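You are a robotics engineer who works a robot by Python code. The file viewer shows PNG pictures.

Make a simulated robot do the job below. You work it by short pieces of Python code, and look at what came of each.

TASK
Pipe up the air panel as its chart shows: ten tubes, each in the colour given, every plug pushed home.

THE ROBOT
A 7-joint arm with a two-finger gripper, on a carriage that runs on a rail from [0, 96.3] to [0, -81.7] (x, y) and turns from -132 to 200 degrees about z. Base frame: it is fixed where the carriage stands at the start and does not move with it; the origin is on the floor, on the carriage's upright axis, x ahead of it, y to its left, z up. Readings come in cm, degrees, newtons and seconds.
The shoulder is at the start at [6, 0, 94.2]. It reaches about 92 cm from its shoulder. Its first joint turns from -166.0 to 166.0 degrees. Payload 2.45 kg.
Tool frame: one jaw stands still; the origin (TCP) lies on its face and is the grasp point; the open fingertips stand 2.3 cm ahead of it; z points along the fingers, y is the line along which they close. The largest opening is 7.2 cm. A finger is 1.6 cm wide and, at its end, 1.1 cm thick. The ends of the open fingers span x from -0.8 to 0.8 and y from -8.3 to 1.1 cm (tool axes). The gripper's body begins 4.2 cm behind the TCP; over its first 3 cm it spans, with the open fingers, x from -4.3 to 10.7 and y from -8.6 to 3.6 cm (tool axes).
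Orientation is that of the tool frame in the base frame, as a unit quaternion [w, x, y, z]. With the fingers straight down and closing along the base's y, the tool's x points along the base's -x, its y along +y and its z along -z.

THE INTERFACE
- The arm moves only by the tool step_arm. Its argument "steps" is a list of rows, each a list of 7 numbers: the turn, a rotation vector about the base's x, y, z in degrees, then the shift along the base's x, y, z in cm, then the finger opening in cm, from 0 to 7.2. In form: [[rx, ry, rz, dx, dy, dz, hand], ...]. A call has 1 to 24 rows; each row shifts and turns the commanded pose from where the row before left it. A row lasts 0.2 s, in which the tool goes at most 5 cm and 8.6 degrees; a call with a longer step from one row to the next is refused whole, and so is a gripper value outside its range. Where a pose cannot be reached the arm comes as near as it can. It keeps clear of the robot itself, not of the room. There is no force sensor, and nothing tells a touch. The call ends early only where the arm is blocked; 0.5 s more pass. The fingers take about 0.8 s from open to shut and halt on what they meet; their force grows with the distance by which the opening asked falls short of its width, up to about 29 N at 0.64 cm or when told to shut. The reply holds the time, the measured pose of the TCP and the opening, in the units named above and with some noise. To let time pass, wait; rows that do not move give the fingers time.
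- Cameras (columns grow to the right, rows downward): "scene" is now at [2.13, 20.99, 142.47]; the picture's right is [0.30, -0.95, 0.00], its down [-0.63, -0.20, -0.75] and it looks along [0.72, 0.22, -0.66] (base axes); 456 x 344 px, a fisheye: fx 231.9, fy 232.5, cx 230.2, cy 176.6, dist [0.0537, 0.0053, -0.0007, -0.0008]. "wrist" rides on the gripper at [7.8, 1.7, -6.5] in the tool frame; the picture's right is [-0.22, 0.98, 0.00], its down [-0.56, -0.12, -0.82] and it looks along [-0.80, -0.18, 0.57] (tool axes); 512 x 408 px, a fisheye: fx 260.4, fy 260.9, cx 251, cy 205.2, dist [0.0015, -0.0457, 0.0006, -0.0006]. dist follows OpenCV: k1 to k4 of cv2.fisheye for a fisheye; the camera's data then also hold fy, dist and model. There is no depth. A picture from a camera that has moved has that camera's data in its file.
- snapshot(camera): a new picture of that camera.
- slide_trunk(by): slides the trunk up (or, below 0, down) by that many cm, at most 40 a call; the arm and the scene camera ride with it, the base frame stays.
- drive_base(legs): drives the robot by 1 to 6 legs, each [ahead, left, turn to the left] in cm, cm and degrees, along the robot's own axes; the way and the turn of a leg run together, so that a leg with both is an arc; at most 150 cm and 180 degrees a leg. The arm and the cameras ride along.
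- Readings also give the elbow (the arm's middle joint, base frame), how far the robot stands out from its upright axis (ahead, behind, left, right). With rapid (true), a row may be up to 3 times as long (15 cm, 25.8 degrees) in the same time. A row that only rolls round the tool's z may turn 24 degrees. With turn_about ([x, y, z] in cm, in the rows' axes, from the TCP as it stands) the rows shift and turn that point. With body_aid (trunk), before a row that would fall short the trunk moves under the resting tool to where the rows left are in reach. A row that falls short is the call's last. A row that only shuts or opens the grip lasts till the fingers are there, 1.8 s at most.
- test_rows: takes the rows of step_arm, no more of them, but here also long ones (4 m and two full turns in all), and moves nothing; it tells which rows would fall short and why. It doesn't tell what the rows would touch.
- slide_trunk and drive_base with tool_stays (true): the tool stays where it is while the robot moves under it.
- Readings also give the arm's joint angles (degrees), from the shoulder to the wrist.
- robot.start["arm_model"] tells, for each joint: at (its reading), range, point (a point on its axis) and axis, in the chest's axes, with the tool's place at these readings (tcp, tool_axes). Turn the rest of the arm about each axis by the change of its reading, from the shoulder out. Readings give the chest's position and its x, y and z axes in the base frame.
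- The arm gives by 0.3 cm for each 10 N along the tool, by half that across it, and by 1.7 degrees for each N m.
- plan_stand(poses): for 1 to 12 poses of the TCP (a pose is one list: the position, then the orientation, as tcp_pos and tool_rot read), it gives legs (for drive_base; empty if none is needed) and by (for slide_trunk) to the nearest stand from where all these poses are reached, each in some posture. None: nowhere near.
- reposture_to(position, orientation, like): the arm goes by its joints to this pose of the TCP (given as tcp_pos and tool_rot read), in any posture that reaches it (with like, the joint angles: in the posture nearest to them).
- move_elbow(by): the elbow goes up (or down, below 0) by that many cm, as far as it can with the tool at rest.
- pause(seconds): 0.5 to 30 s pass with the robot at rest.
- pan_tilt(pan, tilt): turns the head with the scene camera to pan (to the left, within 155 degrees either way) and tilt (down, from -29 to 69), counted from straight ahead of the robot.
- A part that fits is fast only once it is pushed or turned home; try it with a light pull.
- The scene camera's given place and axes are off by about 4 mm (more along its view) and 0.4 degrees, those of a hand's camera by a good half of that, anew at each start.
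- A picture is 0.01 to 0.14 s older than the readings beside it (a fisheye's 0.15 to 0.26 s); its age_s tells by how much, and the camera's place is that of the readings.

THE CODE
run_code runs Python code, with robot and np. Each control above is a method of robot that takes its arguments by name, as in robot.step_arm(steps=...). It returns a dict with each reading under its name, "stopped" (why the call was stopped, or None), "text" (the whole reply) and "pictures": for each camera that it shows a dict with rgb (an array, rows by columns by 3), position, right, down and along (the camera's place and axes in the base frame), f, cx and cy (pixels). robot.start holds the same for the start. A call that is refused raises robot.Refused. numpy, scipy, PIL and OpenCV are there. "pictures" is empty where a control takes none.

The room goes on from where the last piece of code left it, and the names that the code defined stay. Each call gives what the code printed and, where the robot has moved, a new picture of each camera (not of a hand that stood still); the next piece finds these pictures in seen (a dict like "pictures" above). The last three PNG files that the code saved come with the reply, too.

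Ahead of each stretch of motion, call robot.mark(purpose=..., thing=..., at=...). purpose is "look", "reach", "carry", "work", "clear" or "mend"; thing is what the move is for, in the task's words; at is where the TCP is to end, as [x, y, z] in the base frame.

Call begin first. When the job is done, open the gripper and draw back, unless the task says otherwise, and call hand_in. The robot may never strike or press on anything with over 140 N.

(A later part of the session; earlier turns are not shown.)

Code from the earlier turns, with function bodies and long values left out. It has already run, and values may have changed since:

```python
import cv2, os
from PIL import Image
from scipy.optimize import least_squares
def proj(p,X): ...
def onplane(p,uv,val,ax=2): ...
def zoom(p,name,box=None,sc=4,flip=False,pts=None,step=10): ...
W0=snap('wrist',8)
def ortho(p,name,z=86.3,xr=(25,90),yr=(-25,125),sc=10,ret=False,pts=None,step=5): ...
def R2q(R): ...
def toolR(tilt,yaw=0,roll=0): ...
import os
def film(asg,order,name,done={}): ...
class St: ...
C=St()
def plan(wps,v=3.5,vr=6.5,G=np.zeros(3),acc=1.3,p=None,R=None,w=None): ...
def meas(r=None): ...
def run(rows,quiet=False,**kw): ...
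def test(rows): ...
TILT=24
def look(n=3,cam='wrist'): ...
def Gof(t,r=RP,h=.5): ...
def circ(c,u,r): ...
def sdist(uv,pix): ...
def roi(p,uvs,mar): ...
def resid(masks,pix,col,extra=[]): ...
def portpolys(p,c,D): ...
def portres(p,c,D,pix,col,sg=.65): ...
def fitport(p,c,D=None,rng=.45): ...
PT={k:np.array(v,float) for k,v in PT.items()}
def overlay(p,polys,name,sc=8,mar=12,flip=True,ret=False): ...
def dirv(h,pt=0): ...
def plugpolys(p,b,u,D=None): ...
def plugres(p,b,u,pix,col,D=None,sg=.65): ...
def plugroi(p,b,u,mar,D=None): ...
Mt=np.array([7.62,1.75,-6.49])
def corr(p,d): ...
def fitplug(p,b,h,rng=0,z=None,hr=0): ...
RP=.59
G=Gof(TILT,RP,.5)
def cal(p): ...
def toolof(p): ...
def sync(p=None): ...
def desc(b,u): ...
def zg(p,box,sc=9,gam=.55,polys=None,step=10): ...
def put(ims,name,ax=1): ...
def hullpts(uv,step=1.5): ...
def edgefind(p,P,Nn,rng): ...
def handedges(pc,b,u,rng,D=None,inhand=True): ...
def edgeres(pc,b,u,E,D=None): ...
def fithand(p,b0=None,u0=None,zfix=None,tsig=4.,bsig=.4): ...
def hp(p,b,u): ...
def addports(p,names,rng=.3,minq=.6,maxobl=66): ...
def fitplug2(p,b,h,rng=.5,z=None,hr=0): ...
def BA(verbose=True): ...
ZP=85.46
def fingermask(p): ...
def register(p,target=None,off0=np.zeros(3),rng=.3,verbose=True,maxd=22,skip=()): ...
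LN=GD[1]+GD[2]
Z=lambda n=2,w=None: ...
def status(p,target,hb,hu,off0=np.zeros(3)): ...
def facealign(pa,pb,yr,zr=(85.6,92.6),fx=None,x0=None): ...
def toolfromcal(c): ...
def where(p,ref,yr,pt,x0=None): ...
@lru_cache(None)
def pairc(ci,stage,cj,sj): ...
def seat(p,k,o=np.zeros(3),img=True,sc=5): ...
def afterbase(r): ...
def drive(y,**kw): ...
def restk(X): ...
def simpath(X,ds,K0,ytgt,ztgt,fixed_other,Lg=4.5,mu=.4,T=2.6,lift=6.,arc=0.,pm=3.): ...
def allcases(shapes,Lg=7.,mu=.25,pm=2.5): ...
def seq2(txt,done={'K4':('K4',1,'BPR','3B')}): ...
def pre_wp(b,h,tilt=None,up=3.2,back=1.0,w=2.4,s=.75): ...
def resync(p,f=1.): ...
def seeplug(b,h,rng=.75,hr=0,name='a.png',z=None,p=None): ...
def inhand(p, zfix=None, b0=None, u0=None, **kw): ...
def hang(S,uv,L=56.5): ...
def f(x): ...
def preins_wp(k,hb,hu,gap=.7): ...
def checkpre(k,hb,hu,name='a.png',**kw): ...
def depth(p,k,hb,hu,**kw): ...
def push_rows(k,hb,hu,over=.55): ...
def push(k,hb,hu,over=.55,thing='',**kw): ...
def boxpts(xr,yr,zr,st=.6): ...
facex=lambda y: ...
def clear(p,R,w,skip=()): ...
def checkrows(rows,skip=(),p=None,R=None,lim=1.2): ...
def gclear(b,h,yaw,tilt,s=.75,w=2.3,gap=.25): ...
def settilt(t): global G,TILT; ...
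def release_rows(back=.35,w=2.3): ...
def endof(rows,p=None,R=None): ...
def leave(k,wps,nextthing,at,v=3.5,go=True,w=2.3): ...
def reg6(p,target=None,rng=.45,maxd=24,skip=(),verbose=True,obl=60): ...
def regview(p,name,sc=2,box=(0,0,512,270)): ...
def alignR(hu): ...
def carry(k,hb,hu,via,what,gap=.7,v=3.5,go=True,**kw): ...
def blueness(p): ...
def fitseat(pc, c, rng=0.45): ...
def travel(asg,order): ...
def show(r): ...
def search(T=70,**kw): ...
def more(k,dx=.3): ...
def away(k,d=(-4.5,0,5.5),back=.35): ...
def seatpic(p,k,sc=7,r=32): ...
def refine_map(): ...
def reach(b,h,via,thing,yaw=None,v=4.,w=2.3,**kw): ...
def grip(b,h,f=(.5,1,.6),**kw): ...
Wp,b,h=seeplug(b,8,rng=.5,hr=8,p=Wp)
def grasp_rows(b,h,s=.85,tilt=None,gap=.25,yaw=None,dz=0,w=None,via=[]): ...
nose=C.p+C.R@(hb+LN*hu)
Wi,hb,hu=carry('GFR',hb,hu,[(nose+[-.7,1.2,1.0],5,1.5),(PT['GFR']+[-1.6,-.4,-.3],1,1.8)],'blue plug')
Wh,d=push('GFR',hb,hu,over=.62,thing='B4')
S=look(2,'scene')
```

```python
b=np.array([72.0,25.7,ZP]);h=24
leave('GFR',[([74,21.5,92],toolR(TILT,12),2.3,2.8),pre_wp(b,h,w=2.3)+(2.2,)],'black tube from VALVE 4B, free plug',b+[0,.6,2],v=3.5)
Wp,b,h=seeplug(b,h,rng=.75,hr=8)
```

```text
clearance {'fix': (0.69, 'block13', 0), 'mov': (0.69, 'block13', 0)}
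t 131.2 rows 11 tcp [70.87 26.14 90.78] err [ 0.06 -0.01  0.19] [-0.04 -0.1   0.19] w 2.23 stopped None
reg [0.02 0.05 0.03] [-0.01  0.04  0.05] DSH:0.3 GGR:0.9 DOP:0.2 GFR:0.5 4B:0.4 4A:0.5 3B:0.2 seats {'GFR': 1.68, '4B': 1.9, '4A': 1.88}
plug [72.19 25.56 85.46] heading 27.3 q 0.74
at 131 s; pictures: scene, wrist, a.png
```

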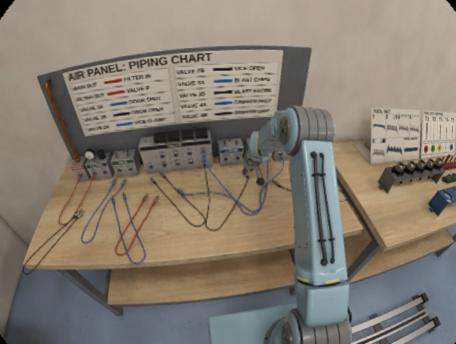

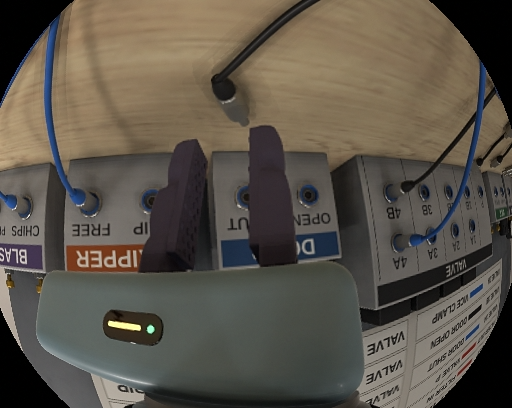

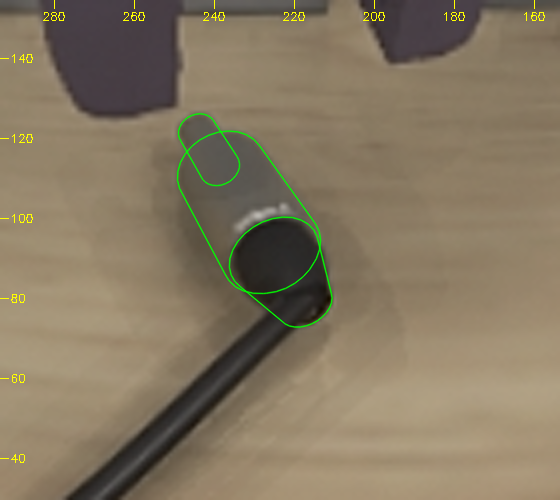

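```python
Wg,hb,hu=grip(b,h-1,gap=.3)
nose=C.p+C.R@(hb+LN*hu)
Wi,hb,hu=carry('GGR',hb,hu,[(nose+[.2,-.8,1.5],22,1.8),(PT['GGR']+[-2.2,.4,.1],3,2.2)],'black plug')
```

```text
tool-cmd [0.05 0.01 0.09] [-0.08 -0.13  0.07]
clearance {}
t 133.3 rows 9 tcp [71.93 26.3  87.45] err [-0.09  0.11  0.11] [ 0.22 -0.28  0.26] w 1.17 stopped None
reg [ 0.09 -0.08  0.02] [-0.02 -0.02  0.08] DSH:1.8 GGR:0.2 DOP:0.1 GFR:0.3 4B:0.3 4A:0.2 3A:0.2 seats {'GFR': 2.09, '4B': 1.93, '4A': 1.9}
tool-cmd [-0.14 -0.02  0.06] tip over bench 0.16
band [ 0.88 -0.62  1.75] grip at s=0.75, axis above G -0.03, tilt 24.0 yaw -0.0 rms 0.65
8 rows
clearance {}
t 135.6 rows 10 tcp [76.46 21.62 90.77] err [ 0.16  0.11 -0.04] [ 0.3   0.25 -0.29] w 1.17 stopped None
reg [ 0.01 -0.08  0.03] [-0.    0.06 -0.03] GFR:0.2 DSH:0.1 DOP:0.2 BPR:1.6 seats {'GFR': 2.08, 'BPR': 1.91}
tool-cmd [-0.    0.12 -0.13] [ 0.04  0.14 -0.25]
band [ 0.84 -0.63  1.8 ] grip at s=0.69, axis above G -0.05, tilt 23.2 yaw -0.2 rms 0.51
tip-port [-0.68  0.09 -0.12] axis [ 1.   -0.01  0.  ]
at 136 s; pictures: scene, wrist, b.png, a.png
```

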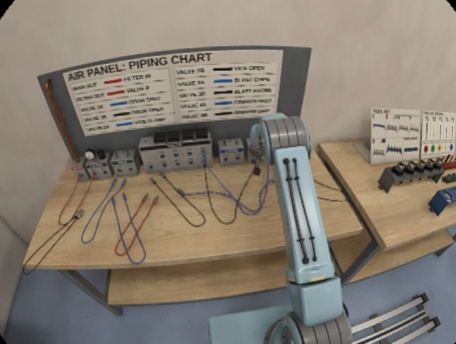

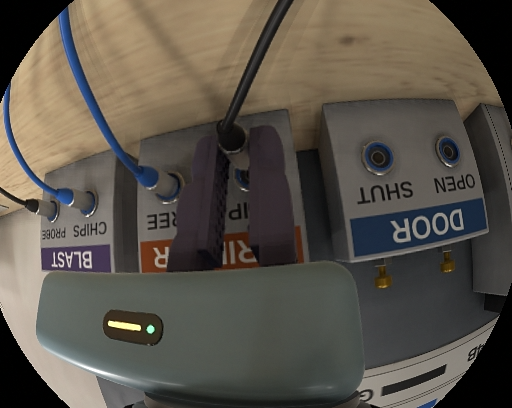

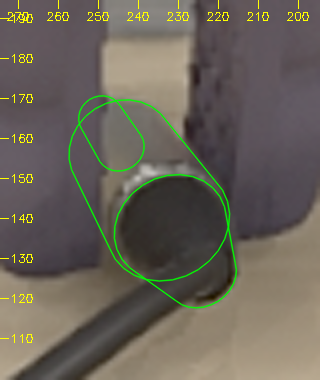

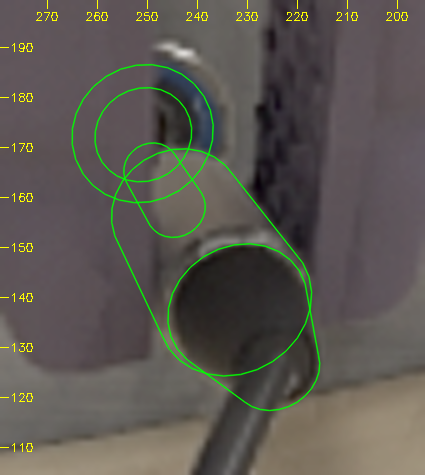

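```python
Wh,d=push('GGR',hb,hu,over=.62,thing='K3'); put([zg(Wh,(205,110,260,190),4)],'a.png')
S=look(2,'scene'); ortho(S,'b.png',z=85.1,xr=(40,85),yr=(-10,70),sc=9)
```

```text
t 137.5 rows 9 tcp [78.87 21.47 90.92] err [-0.26 -0.05  0.11] [ 0.18  0.62 -0.31] w 1.17 stopped None
reg [ 0.1  -0.12  0.06] [ 0.   -0.03  0.11] GFR:0.3 DSH:0.1 seats {'GFR': 2.05}
band(no slip) 1.95, slip -0.13, lateral [ 0.02 -0.  ] give [-0.5  -0.03  0.01] pitch 0.67
at 138 s; pictures: scene, wrist, a.png, b.png
```

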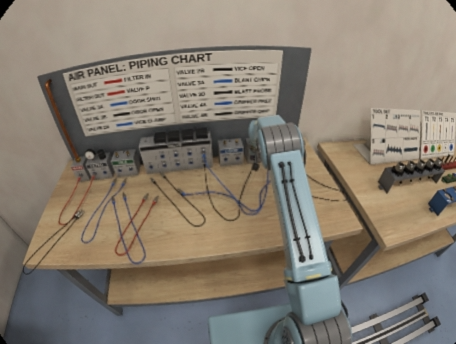

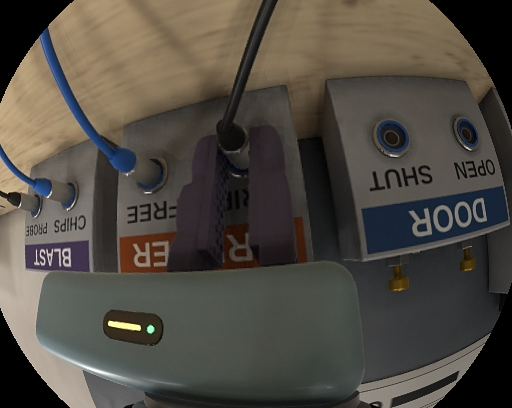

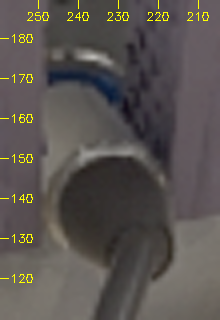

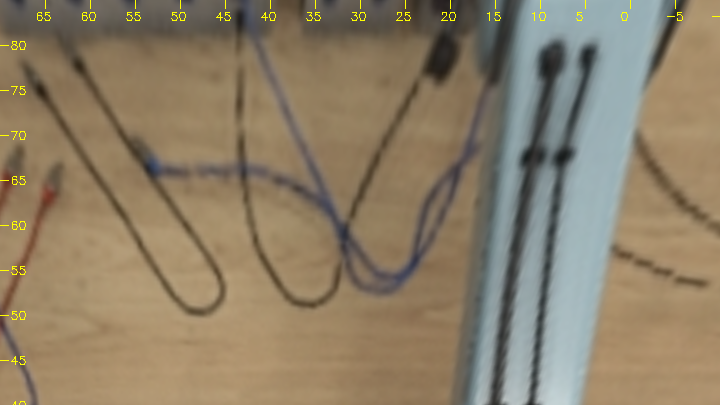

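```python
b=np.array([65.0,14.1,ZP]);h=38
r1,r2=None,None
Gold=G.copy(); settilt(26)
leave('GGR',[([72,18,94],toolR(TILT,15),2.3),pre_wp(b,h,w=2.3,up=3.8)+(2.2,)],'black tube from BLAST PROBE, free plug',b+[0,.6,2],v=3.5)
Wp,b,h=seeplug(b,h,rng=1.,hr=8)
```

```text
clearance {'fix': (0.5, 'block13', 3), 'mov': (0.5, 'block13', 3)}
t 141.3 rows 13 tcp [63.74 14.14 91.38] err [ 0.07 -0.05  0.2 ] [ 0.08 -0.02  0.11] w 2.33 stopped None
reg [ 0.06 -0.2   0.06] [-0.01 -0.02 -0.01] GGR:1.2 BCH:0.1 BPR:0.2 DOP:0.3 seats {'GGR': 1.49, 'BCH': 1.8, 'BPR': 1.86}
plug [64.78 13.66 85.46] heading 28.7 q 0.85
at 141 s; pictures: scene, wrist, a.png
```

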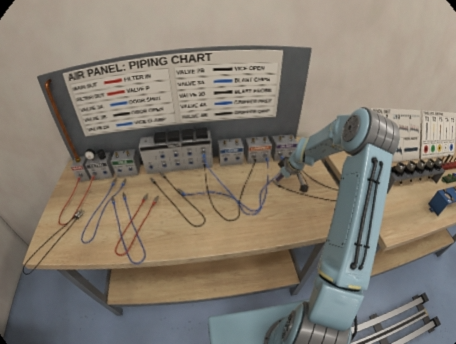

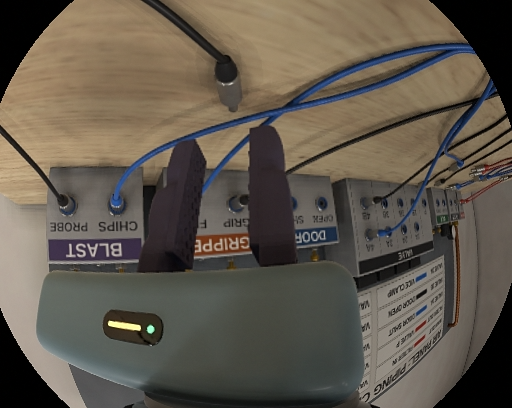

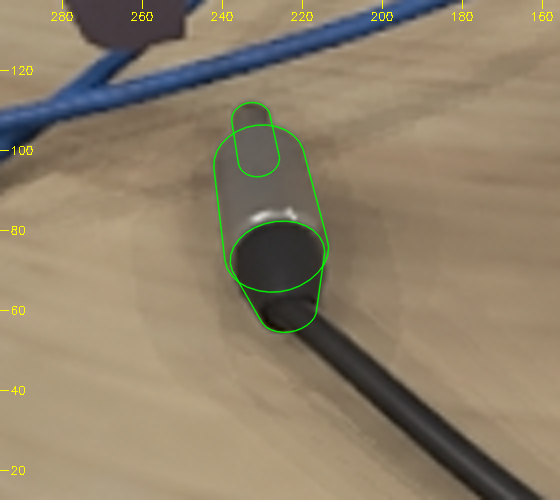

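```python
Wg,hb,hu=grip(b,h,s=.72)
nose=C.p+C.R@(hb+LN*hu)
Wi,hb,hu=carry('3B',hb,hu,[(nose+[-1.8,-.9,1.6],28,1.8),([66,17,96],20),([69,33,101],8),([73,47.5,98],0),([75.5,49,91.5],0,2.8),(PT['3B']+[-2.2,0,.2],0,2.)],'black plug',v=4)
checkrows(push_rows('3B',hb,hu,.62),skip=('3B',))
S=look(2,'scene'); ortho(S,'b.png',z=85.1,xr=(40,85),yr=(-10,70),sc=9)
```

```text
tool-cmd [ 0.04 -0.29  0.21] [-0.04 -0.02  0.06]
clearance {}
t 143.7 rows 9 tcp [64.52 14.41 87.42] err [0.07 0.2  0.09] [ 0.02 -0.12  0.12] w 1.14 stopped None
reg [ 0.09 -0.11 -0.03] [ 0.01 -0.04 -0.01] BPR:0.0 DSH:0.1 DOP:0.2 seats {'BPR': 2.14}
tool-cmd [-0.07 -0.03  0.05] tip over bench 0.15
band [ 0.88 -0.63  1.72] grip at s=0.78, axis above G -0.01, tilt 25.8 yaw 0.3 rms 0.61
22 rows
clearance {}
t 148.6 rows 24 tcp [76.48 49.65 90.92] err [0.32 0.39 0.15] [ 0.03 -0.22  0.36] w 1.14 stopped None
reg [0.05 0.06 0.01] [0.03 0.04 0.12] 4B:0.2 2B:0.1 2A:0.2 1B:0.2 1A:0.2 DOP:0.3 P:0.2 seats {'4B': 2.06}
tool-cmd [-0.06  0.25 -0.05] [ 0.14 -0.04  0.3 ]
band [ 0.86 -0.66  1.74] grip at s=0.75, axis above G -0.02, tilt 25.5 yaw 0.7 rms 0.52
tip-port [-0.74  0.27 -0.04] axis [1.   0.01 0.01]
clearance {'body': (-0.12, 'block39', 7), 'ring': (1.13, 'block39', 7), 'fix': (0.02, 'block39', 7), 'mov': (0.02, 'block39', 7)}
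at 149 s; pictures: scene, wrist, a.png, b.png
```

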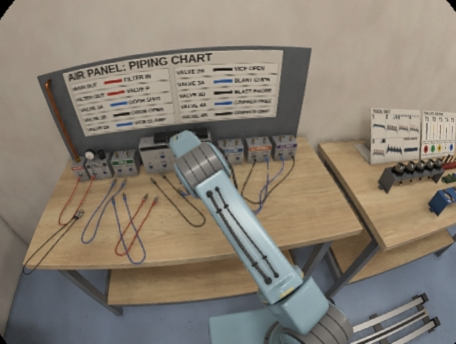

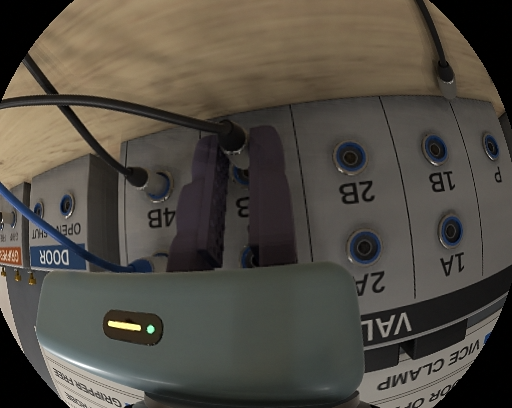

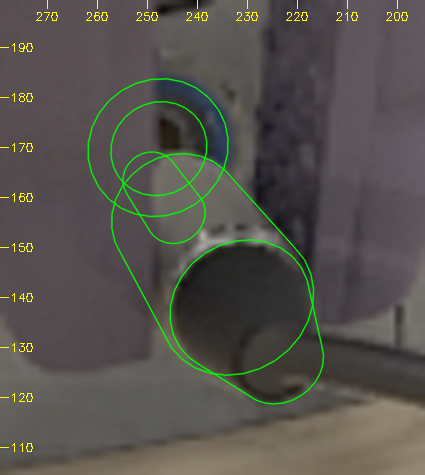

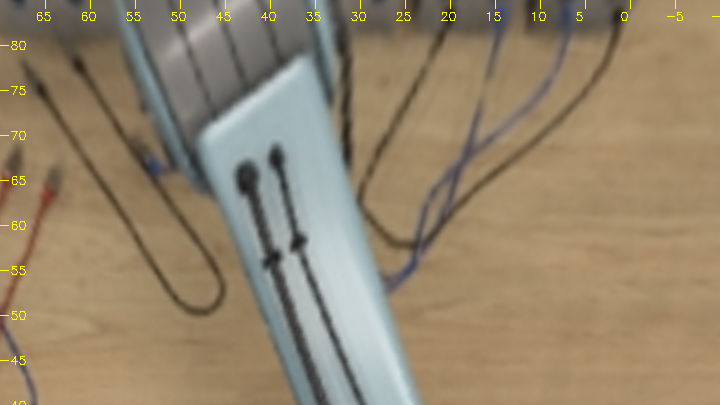

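```python
Wh,d=push('3B',hb,hu,over=.62,thing='K4'); put([zg(Wh,(205,110,260,190),4)],'a.png')
```

```text
t 150.7 rows 10 tcp [78.79 49.35 90.84] err [-0.22  0.09  0.07] [ 0.1   0.28 -0.45] w 1.14 stopped None
reg [ 0.02 -0.11  0.06] [ 0.01 -0.03  0.08] 4B:0.2 2B:0.2 2A:0.3 1B:0.3 1A:0.8 DOP:0.3 seats {'4B': 2.03}
band(no slip) 1.97, slip -0.02, lateral [0.01 0.02] give [-0.52  0.02 -0.01] pitch 0.18
at 151 s; pictures: scene, wrist, a.png
```

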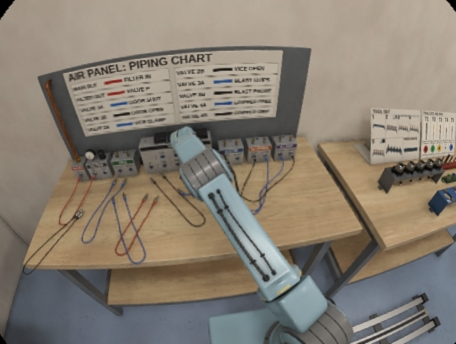

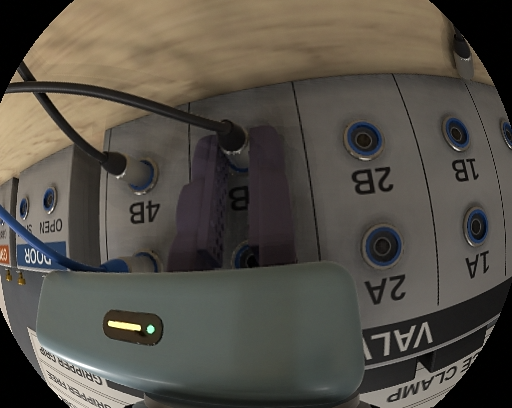

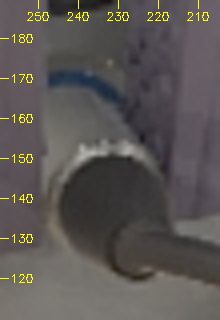

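```python
b=np.array([66.3,53.2,ZP]);h=36
settilt(24)
leave('3B',[([73,51,92.5],toolR(TILT,14),2.3,2.8),pre_wp(b,h,w=2.3,up=3.5)+(2.2,)],'blue tube from BLAST CHIPS, free plug',b+[0,.6,2],v=3.5)
Wp,b,h=seeplug(b,h,rng=1.,hr=8)
```

```text
clearance {'body': (0.23, 'block39', 3), 'fix': (0.37, 'block39', 3), 'mov': (0.37, 'block39', 3)}
t 154.2 rows 11 tcp [65.14 53.38 90.93] err [ 0.1  -0.01  0.04] [-0.1  -0.19  0.05] w 2.34 stopped None
reg [-0.09 -0.16  0.03] [ 0.   -0.03 -0.01] 2A:4.2 3B:0.4 4B:0.4 P:0.4 seats {'3B': 1.99, '4B': 2.07}
plug [65.57 52.79 85.46] heading 39.6 q 0.29
at 154 s; pictures: scene, wrist, a.png
```

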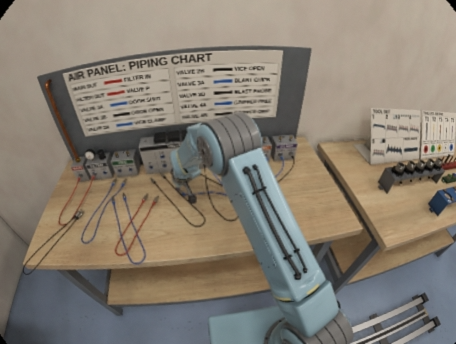

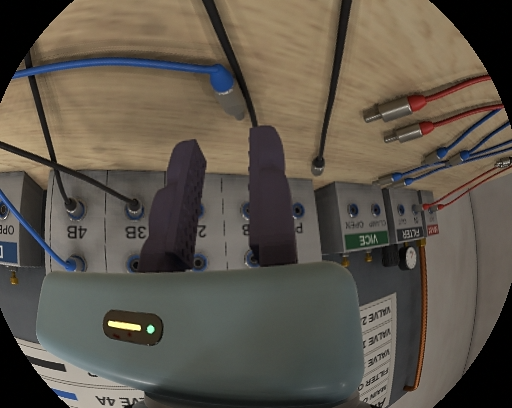

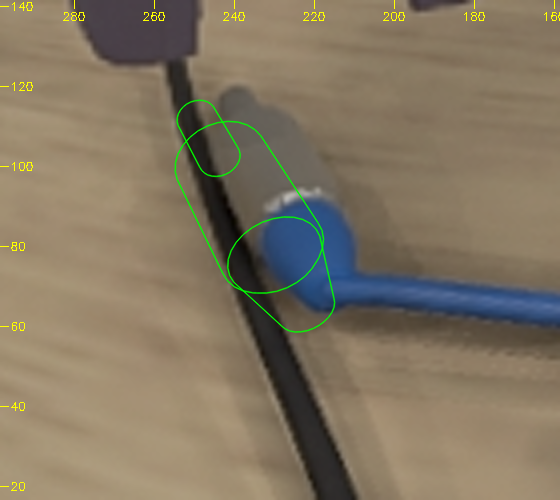

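```python
pc=reg6(Wp,skip=('2A',)); b=onplane(pc,(221.3,80.3),ZP)[0]; tp_=onplane(pc,(238.5,115),ZP)[0]; h=np.degrees(np.arctan2(*(tp_-b)[1::-1])); print(b,h,np.linalg.norm(tp_-b))
for rg in(2,1.5):
    E=handedges(pc,b,dirv(h),rg,None,False)
    r=least_squares(lambda x:edgeres(pc,b+[x[0]-1,x[1]-1,0],dirv(h+20*(x[2]-1)),E),[1.,1,1],diff_step=.004,loss='cauchy'); b=b+[r.x[0]-1,r.x[1]-1,0]; h=h+20*(r.x[2]-1)
print(b,h); T_=onplane(pc,[(254.5,126),(246,98),(238,75),(228,50)],ZP-.45); print(np.c_[(T_-b)@dirv(h),(T_-b)@dirv(h+90)])
put([zg(Wp,(180,40,280,140),5,.8,polys=plugpolys(pc,b,dirv(h))[:3],step=20)],'a.png')
```

```text
reg [-0.11 -0.16  0.04] [-0.01 -0.03  0.  ] 3B:0.2 4B:0.4 P:0.3 seats {'3B': 1.99, '4B': 2.07}
[65.88 52.48 85.46] 35.64539073202981 3.543148205378418
[66.   52.59 85.46] 36.10241138016987
[[ 5.92  0.48]
 [ 2.41  0.66]
 [ 0.24  0.74]
 [-1.68  0.76]]
at 154 s; pictures: a.png
```

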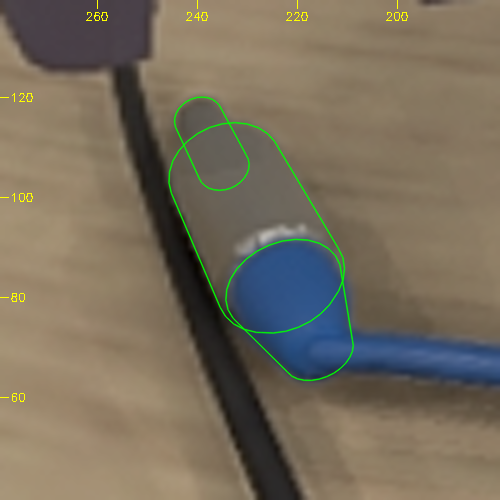

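```python
def finishgrip(rows,z):
    if checkrows(rows,lim=.8)<.1: raise RuntimeError('too close')
    run(rows); p=look(); reg6(p); tp,tR=toolfromcal(p['pc']); print('tool-cmd',tp-C.p,'tip over bench %.2f'%((tp+tR@[.8,0,2.3])[2]-(ZP-.65)))
    C.p=C.p+.7*(tp-C.p); hb,hu=inhand(p,z); put([zg(p,(185,90,295,195),4,.6,polys=hp(p,hb,hu))],'b.png'); return p,hb,hu
def shove_rows(b,h,shift,s=.8,hz=.36,w=None,yaw=None):
    w=w or C.w; yaw=h if yaw is None else yaw; g=b+s*dirv(h); L=dirv(yaw+90); R=toolR(TILT,yaw)
    rows=plan([(g+L*.35+[0,0,1.7],R,w,1.6),(g+L*.25+[0,0,hz],R,w,.7),(g-L*(shift-.2)+[0,0,hz],R,w,.55),(g-L*shift+[0,0,-.05],R,w,.4)],G=G,acc=.8,w=w)
    return rows+[[0,0,0,0,0,0,w*.72],[0,0,0,0,0,0,w*.5],[0,0,0,0,0,0,0]]
resync(Wp,np.array([.5,1,.6]))
Wg,hb,hu=finishgrip(shove_rows(b,h,1.4),ZP)
```

```text
tool-cmd [-0.11 -0.23  0.01] [-0.2  -0.23 -0.12]
clearance {}
t 157.2 rows 12 tcp [66.65 52.43 87.68] err [0.06 0.41 0.34] [ 0.6  -0.31 -0.28] w 1.15 stopped None
reg [-0.15  0.09 -0.05] [ 0.07  0.02 -0.16] 3B:0.2 4B:0.5 P:0.6 seats {'3B': 1.98, '4B': 2.05}
tool-cmd [-0.23  0.35  0.27] tip over bench 0.37
band [ 0.5  -0.62  2.07] grip at s=0.26, axis above G -0.17, tilt 25.8 yaw 0.7 rms 0.58
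at 157 s; pictures: scene, wrist, b.png
```

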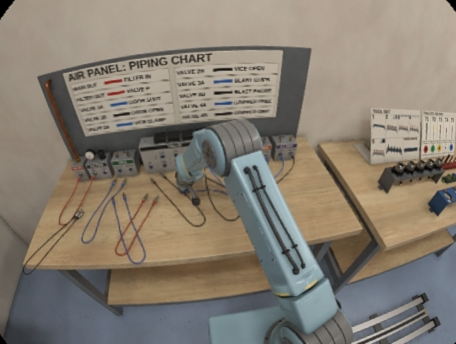

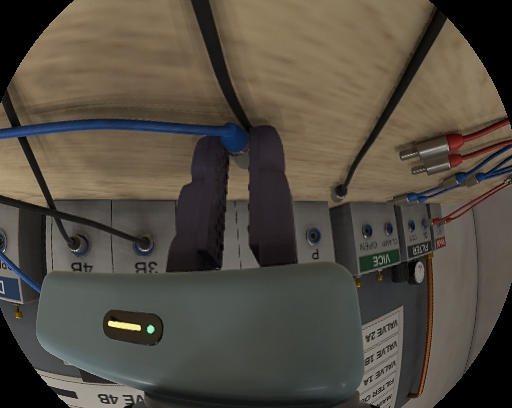

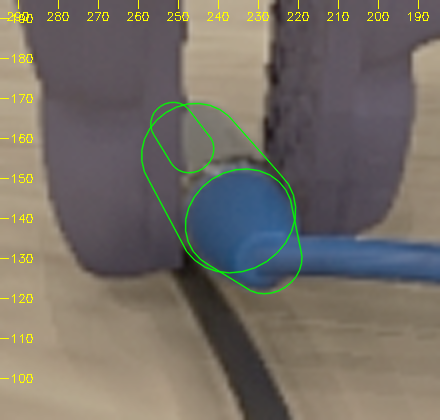

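```python
nose=C.p+C.R@(hb+LN*hu)
Wi,hb,hu=carry('3A',hb,hu,[(nose+[.2,-.3,1.8],34,1.4),([73,50.5,91.5],14,2.8),(PT['3A']+[-2.3,.1,0],1,2.2)],'blue plug')
S=look(2,'scene'); ortho(S,'b.png',z=85.1,xr=(40,85),yr=(0,90),sc=9)
```

```text
11 rows
clearance {}
t 160.0 rows 13 tcp [76.26 49.23 95.75] err [ 0.58 -0.01 -0.22] [0.34 0.06 0.07] w 1.15 stopped None
reg [-0.08 -0.13  0.02] [ 0.02 -0.05  0.04] 3B:0.3 4A:0.6 2A:0.3 4B:0.4 2B:0.1 1A:0.2 1B:0.3 DOP:0.2 seats {'3B': 2.02, '4A': 1.92, '4B': 1.98}
tool-cmd [ 0.32 -0.11 -0.23] [0.3  0.12 0.12]
band [ 0.5  -0.61  2.04] grip at s=0.28, axis above G -0.15, tilt 25.6 yaw 0.2 rms 0.64
tip-port [-0.39 -0.1  -0.22] axis [ 1.    0.01 -0.02]
at 161 s; pictures: scene, wrist, a.png, b.png
```

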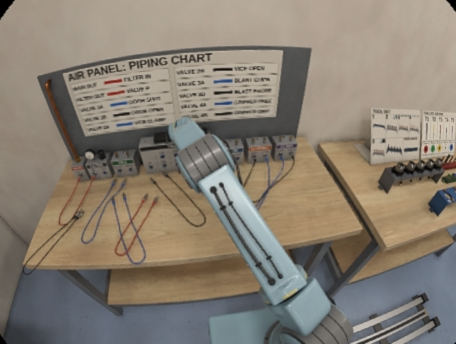

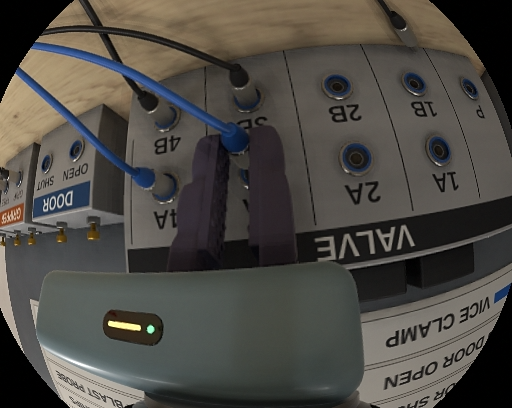

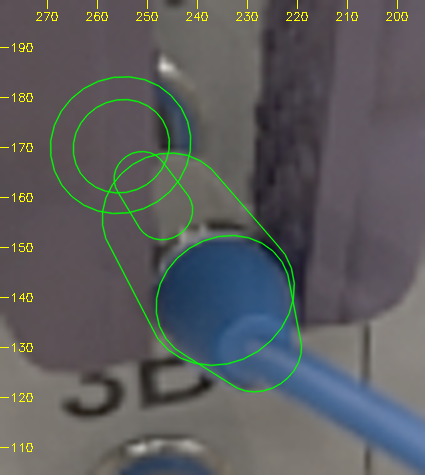

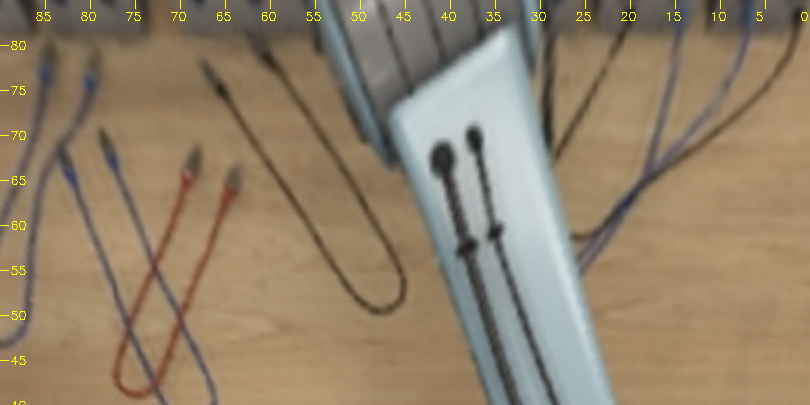

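```python
Wh,d=push('3A',hb,hu,over=.62,thing='B3'); put([zg(Wh,(205,110,260,190),5)],'a.png')
```

```text
t 162.7 rows 9 tcp [78.29 49.24 96.  ] err [-0.26 -0.01  0.04] [-0.04  0.48 -0.36] w 1.15 stopped None
reg [-0.04 -0.05 -0.08] [ 0.02 -0.14  0.11] 3B:0.0 4A:0.4 2A:0.2 4B:0.2 2B:0.0 1A:0.5 1B:0.1 DOP:0.2 seats {'3B': 1.98, '4A': 1.99, '4B': 1.97}
band(no slip) 2.04, slip 0.04, lateral [-0.01 -0.01] give [-0.59  0.04 -0.04] pitch 0.51
at 163 s; pictures: scene, wrist, a.png
```

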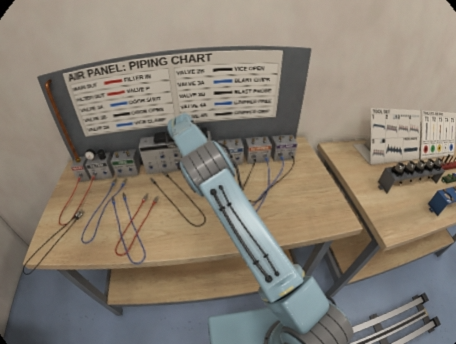

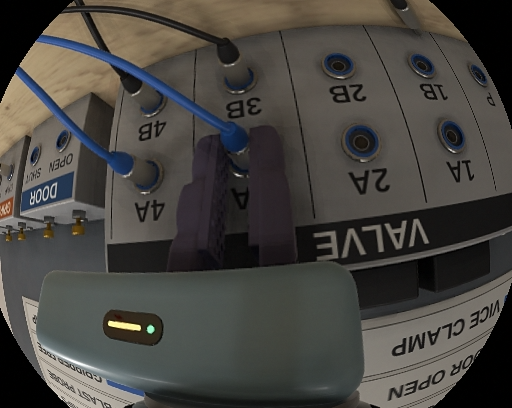

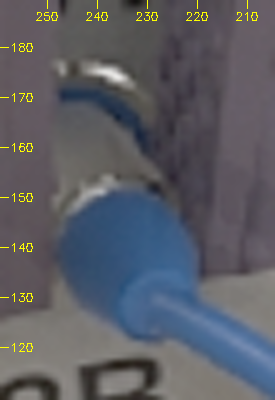

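```python
Wa=away('3A',(-6,0,3.2),back=.45)
pc=Wa['pc']
for b0,h0 in[((78.2,59.7),45),((75.5,65),33)]:
    print(fitplug2(pc,np.array([*b0,ZP]),h0,rng=.75,hr=10))
regview(Wa,'a.png',3,(120,0,460,200))
```

```text
clearance {}
t 165.2 rows 11 tcp [72.16 49.63 98.93] err [ 0.06  0.13 -0.23] [-0.15 -0.24 -0.39] w 2.23 stopped None
reg [-0.   -0.1   0.07] [-0.01  0.04  0.09] 3B:0.1 2A:0.3 4B:0.3 2B:0.1 1A:0.1 1B:0.3 DOP:0.2 P:0.2 seats {'3B': 1.98, '4B': 1.99}
tool-cmd [-0.13  0.12 -0.22] [-0.19 -0.2  -0.36]
(array([77.78, 59.62, 85.46]), np.float64(40.48832872136416), np.float64(0.8522995589089772))
(array([74.24, 65.01, 85.46]), np.float64(33.35707976330158), np.float64(0.8070772340606358))
at 165 s; pictures: scene, wrist, a.png
```

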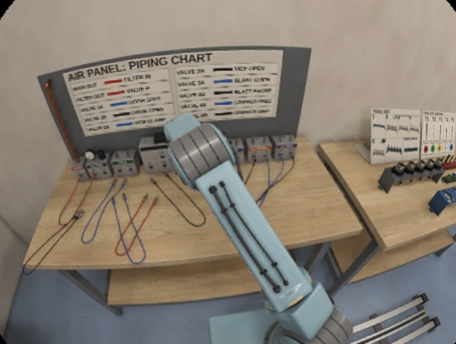

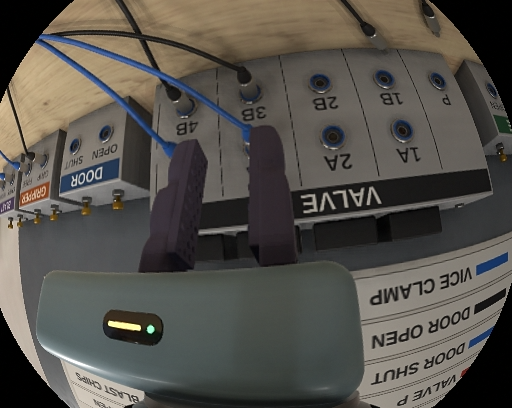

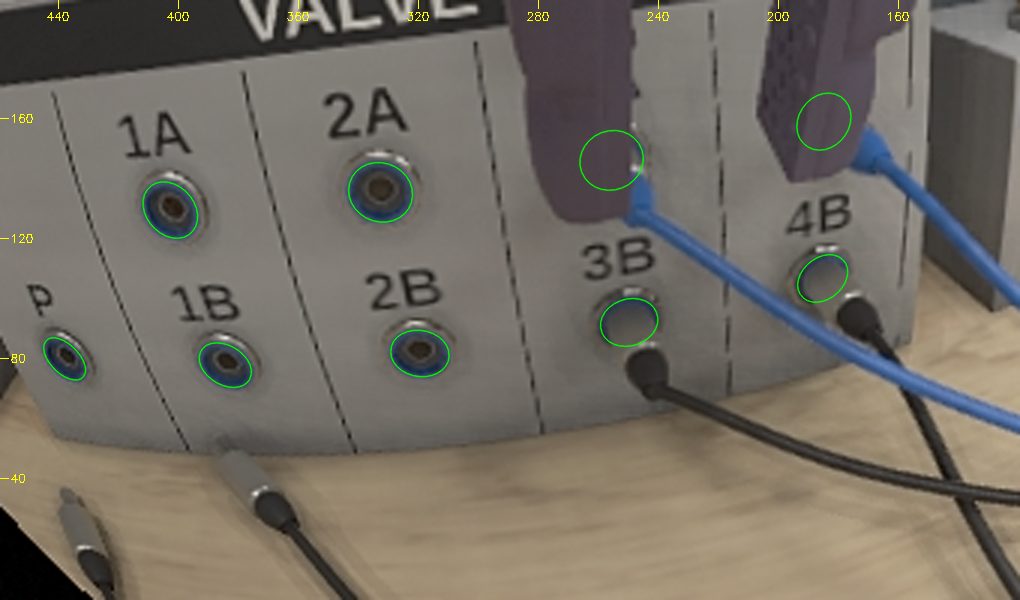

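```python
import json,glob
fs=sorted(glob.glob('pics/*_scene.json')); print(len(fs),fs[-1]); j=json.load(open(fs[-1])); print(j)
def loadpic(f):
    j=json.load(open(f)); p={k:(np.array(v) if isinstance(v,list) else v) for k,v in j.items()}; p['rgb']=np.array(Image.open(f[:-4]+'png').convert('RGB')); return p
cand=[]
for f in fs:
    fw=f.replace('scene','wrist')
    if os.path.exists(fw):
        w=loadpic(fw); tp,tR=toolof(w); s_=json.load(open(f)); d=tp-np.array(s_['position']); d/=np.linalg.norm(d); cand.append((abs(d@tR[:,1]),f,tp,tR))
cand.sort(key=lambda c:-c[0]); ims=[]; used=[]
for c in cand:
    if any(np.linalg.norm(c[2]-u)<2 for u in used): continue
    used.append(c[2]); S_=loadpic(c[1]); print(round(c[0],2),c[1],c[2]); uv=proj(S_,c[2]+c[3]@[0,0,-5])[0].astype(int); bx=(uv[0]-24,uv[1]-24,uv[0]+24,uv[1]+24)
    if min(bx)<0: continue
    cor=lambda xr:np.array([[x,y,z] for x in xr for y in(-8.4,3.4) for z in(-7.4,-4.2)])
    zoom(S_,'_t.png',bx,11,pts=proj(S_,c[2]+np.vstack([cor((-2.5,)),cor((-4.3,)),[[0,0,2.3],Mt]])@c[3].T),step=100); ims.append(np.array(Image.open('_t.png')))
    if len(ims)==3: break
os.remove('_t.png'); put(ims,'a.png')
```

```text
109 pics/381_scene.json
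{'position': [2.46, 43.35, 152.2], 'right': [-0.1455, -0.9894, 0.0], 'down': [-0.6745, 0.0992, -0.7316], 'along': [0.7238, -0.1064, -0.6817], 'f': 231.9, 'cx': 230.2, 'cy': 176.6, 'fy': 232.5, 'dist': [0.0537, 0.0053, -0.0007, -0.0008], 'model': 'fisheye', 'age_s': 0.237}
0.67 pics/337_scene.json [63.75 14.   91.32]
0.66 pics/055_scene.json [70.98  3.93 90.59]
0.63 pics/060_scene.json [71.38  4.56 87.37]
at 165 s; pictures: a.png
```

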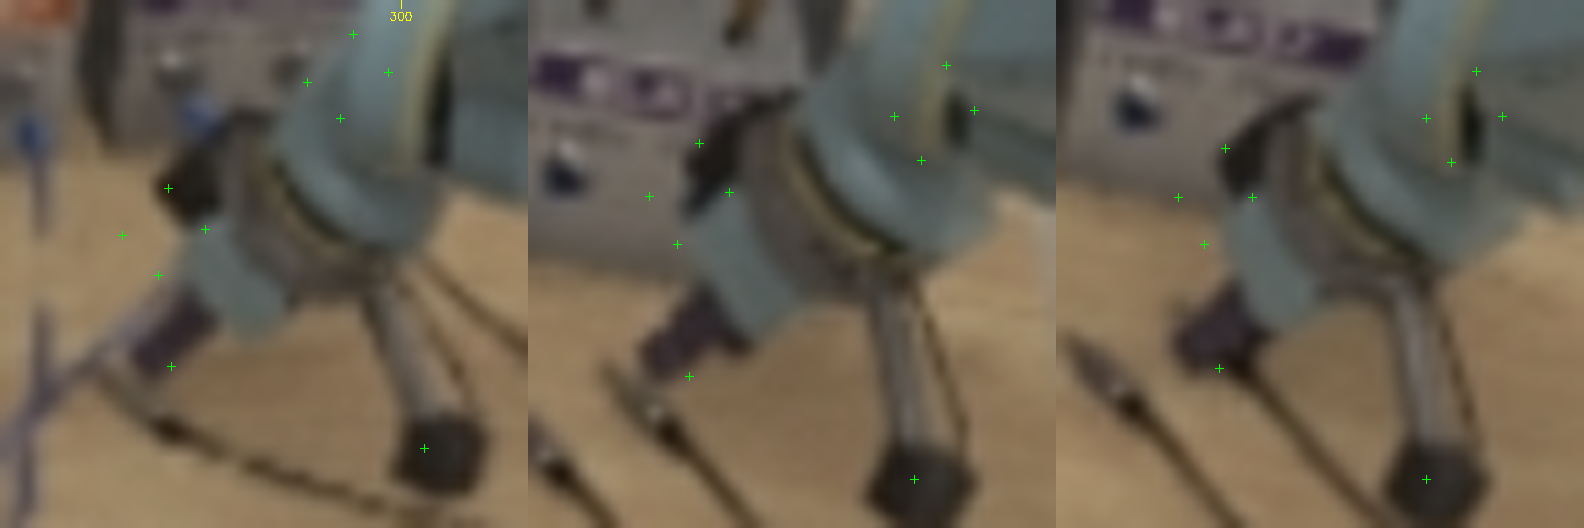

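```python
ref=None; acc=[]; seenpos={}
for f in fs:
    S_=loadpic(f); key=tuple(np.round(S_['position']).astype(int)); im=ortho(S_,None,z=85.1,xr=(35,62),yr=(62,84),sc=20,ret=True).astype(np.float32)
    if (im[...,0]-im[...,2]).mean()<48 or ((im[...,2]>im[...,0]+10)&(im[...,1]>120)).mean()>.002: continue
    seenpos.setdefault(key,[]).append(im)
print({k:len(v) for k,v in seenpos.items()})
ims=[np.clip(np.mean(v,0),0,255).astype(np.uint8) for k,v in seenpos.items()][:4]
def sat(im):
    f=im.astype(np.float32); g=cv2.GaussianBlur(f,(0,0),40); return np.clip(150+(f-g)*2.2,0,255).astype(np.uint8)
put([cv2.resize(sat(i),None,fx=.7,fy=.7) for i in ims+[ortho(W0,None,z=85.1,xr=(35,62),yr=(62,84),sc=20,ret=True)]],'a.png')
```

```text
{(np.int64(2), np.int64(21), np.int64(142)): 24, (np.int64(2), np.int64(21), np.int64(143)): 9, (np.int64(2), np.int64(65), np.int64(152)): 13, (np.int64(2), np.int64(103), np.int64(152)): 3, (np.int64(2), np.int64(43), np.int64(152)): 46}
at 165 s; pictures: a.png
```

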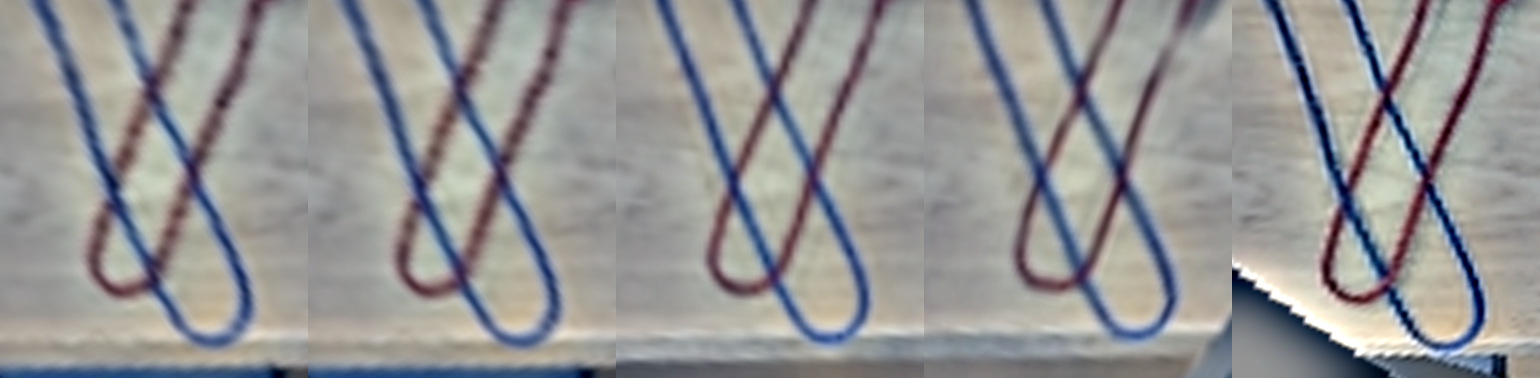

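```python
b=np.array([77.78,59.62,ZP]);h=40.5; settilt(27)
gclear(b,h,17,27,s=.5,w=2.8,gap=.7)
robot.mark(purpose='reach',thing='black tube before the valve, right plug',at=[77.6,60.8,87.4])
drive(41)
wp=(b+.5*dirv(h)+[-1.3,.3,3.2],toolR(TILT,15),2.8,2.2)
rows=plan([([74.5,61.5,93],toolR(26,8),2.8),wp],G=G,v=3.2,w=2.8); checkrows(rows); print(test(rows))
run(rows+Z(2,2.8)); Wp,b,h=seeplug(b,h,rng=.5,hr=5)
```

```text
17 27 {'body': (0.95, 'block39'), 'mov': (0.89, 'block39')}
t 166.8 base [0.05, 40.9, -0.4] tcp [72.1  64.41 99.02] stopped None trunk [-52.5, 6.5]
tcp-cmd [ 0.29 -0.04  0.08]
clearance {}
every row is in reach
t 168.8 rows 9 tcp [76.24 60.56 90.76] err [ 0.29 -0.05  0.19] [-0.39 -0.   -0.08] w 2.76 stopped None
reg [-0.04 -0.05 -0.01] [-0.   -0.02  0.03] 1B:0.8 P:0.1 2B:0.8 3B:0.7 VOP:0.0 4B:0.3 VCL:0.1 seats {'3B': 1.92, '4B': 1.94}
plug [77.81 59.62 85.46] heading 39.6 q 0.81
at 169 s; pictures: scene, wrist, a.png
```

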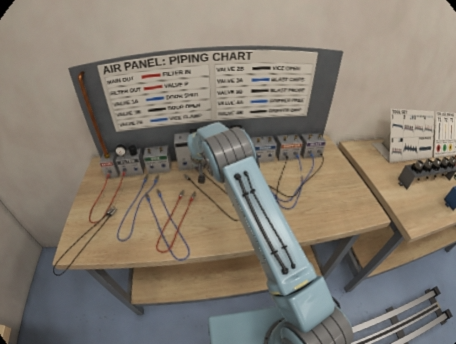

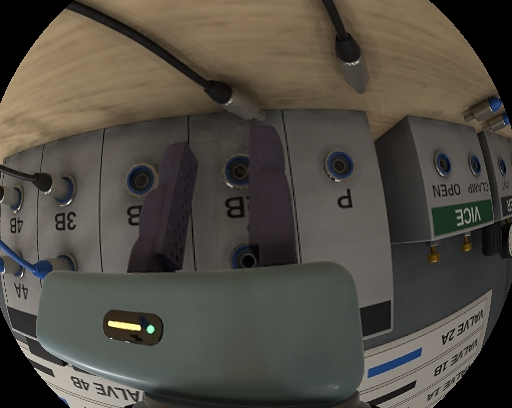

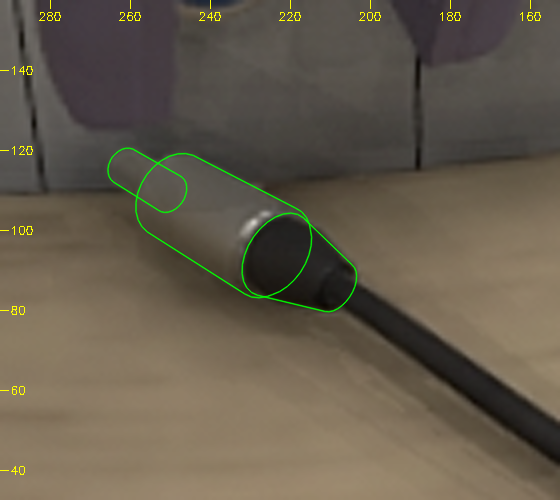

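```python
def skew_rows(b,h,yaw,s,gap,w,dz=-.05):
    g=b+s*dirv(h)+[0,0,dz]; L=dirv(yaw+90); R=toolR(TILT,yaw)
    rows=plan([(g+L*gap+[-.35,0,1.7],R,w,1.6),(g+L*gap,R,w,.7)],G=G,acc=.8,w=w)
    return rows+[[0,0,0,0,0,0,x] for x in np.linspace(w,1.0,5)[1:]]+[[0,0,0,0,0,0,0]]
resync(Wp,np.array([.5,1,.6]))
Wg,hb,hu=finishgrip(skew_rows(b,h,17,.5,.68,2.8),ZP)
```

```text
tool-cmd [ 0.06 -0.14  0.08] [-0.34  0.07 -0.12]
clearance {}
t 172.0 rows 11 tcp [77.22 61.17 87.47] err [0.15 0.24 0.15] [ 0.13 -0.35 -0.07] w 1.17 stopped None
reg [-0.14 -0.06  0.13] [-0.03 -0.1   0.15] 1B:0.7 P:0.3 2B:0.2 3B:0.4 VOP:0.2 VCL:0.3 seats {'3B': 1.97}
tool-cmd [-0.14  0.1   0.05] tip over bench 0.15
band [ 0.81 -0.66  1.75] grip at s=0.71, axis above G -0.01, tilt 26.3 yaw 0.0 rms 0.63
at 172 s; pictures: scene, wrist, b.png
```

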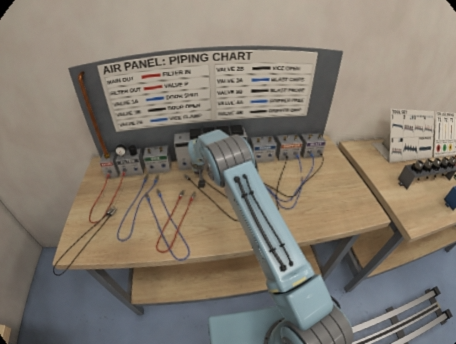

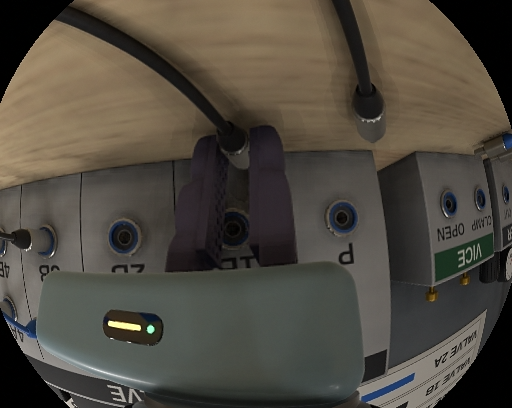

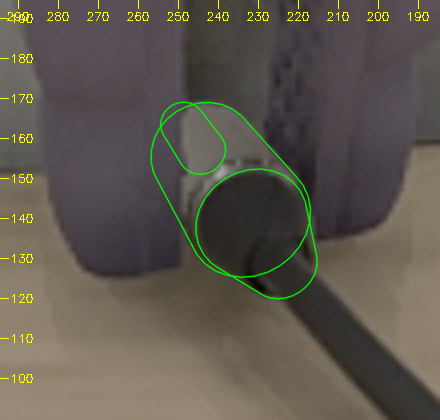

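```python
nose=C.p+C.R@(hb+LN*hu)
Wi,hb,hu=carry('DOP',hb,hu,[(nose+[-1.8,-.3,1.4],13,1.6),([75.5,59,95],5),([75,48,100],0),([76,36,98],0),([77.3,33.2,92],0,2.8),(PT['DOP']+[-2,0,.3],0,2.)],'black plug',v=4)
S=look(2,'scene'); ortho(S,'b.png',z=85.1,xr=(35,85),yr=(20,115),sc=9)
```

```text
18 rows
clearance {}
t 176.1 rows 20 tcp [76.49 34.02 90.78] err [0.38 0.   0.02] [ 0.11 -0.08  0.03] w 1.17 stopped None
reg [ 0.33 -0.2   0.02] [-0.01 -0.13  0.52] DSH:0.2 4B:0.2 GGR:0.8 3B:2.1 seats {'4B': 1.58, 'GGR': 1.95, '3B': 1.34}
tool-cmd [ 0.45 -0.17  0.01] [ 0.63 -0.13 -0.24]
band [ 0.79 -0.65  1.78] grip at s=0.68, axis above G -0.03, tilt 26.5 yaw 0.1 rms 0.66
tip-port [-0.24 -0.16 -0.  ] axis [ 1.   -0.    0.01]
at 176 s; pictures: scene, wrist, a.png, b.png
```

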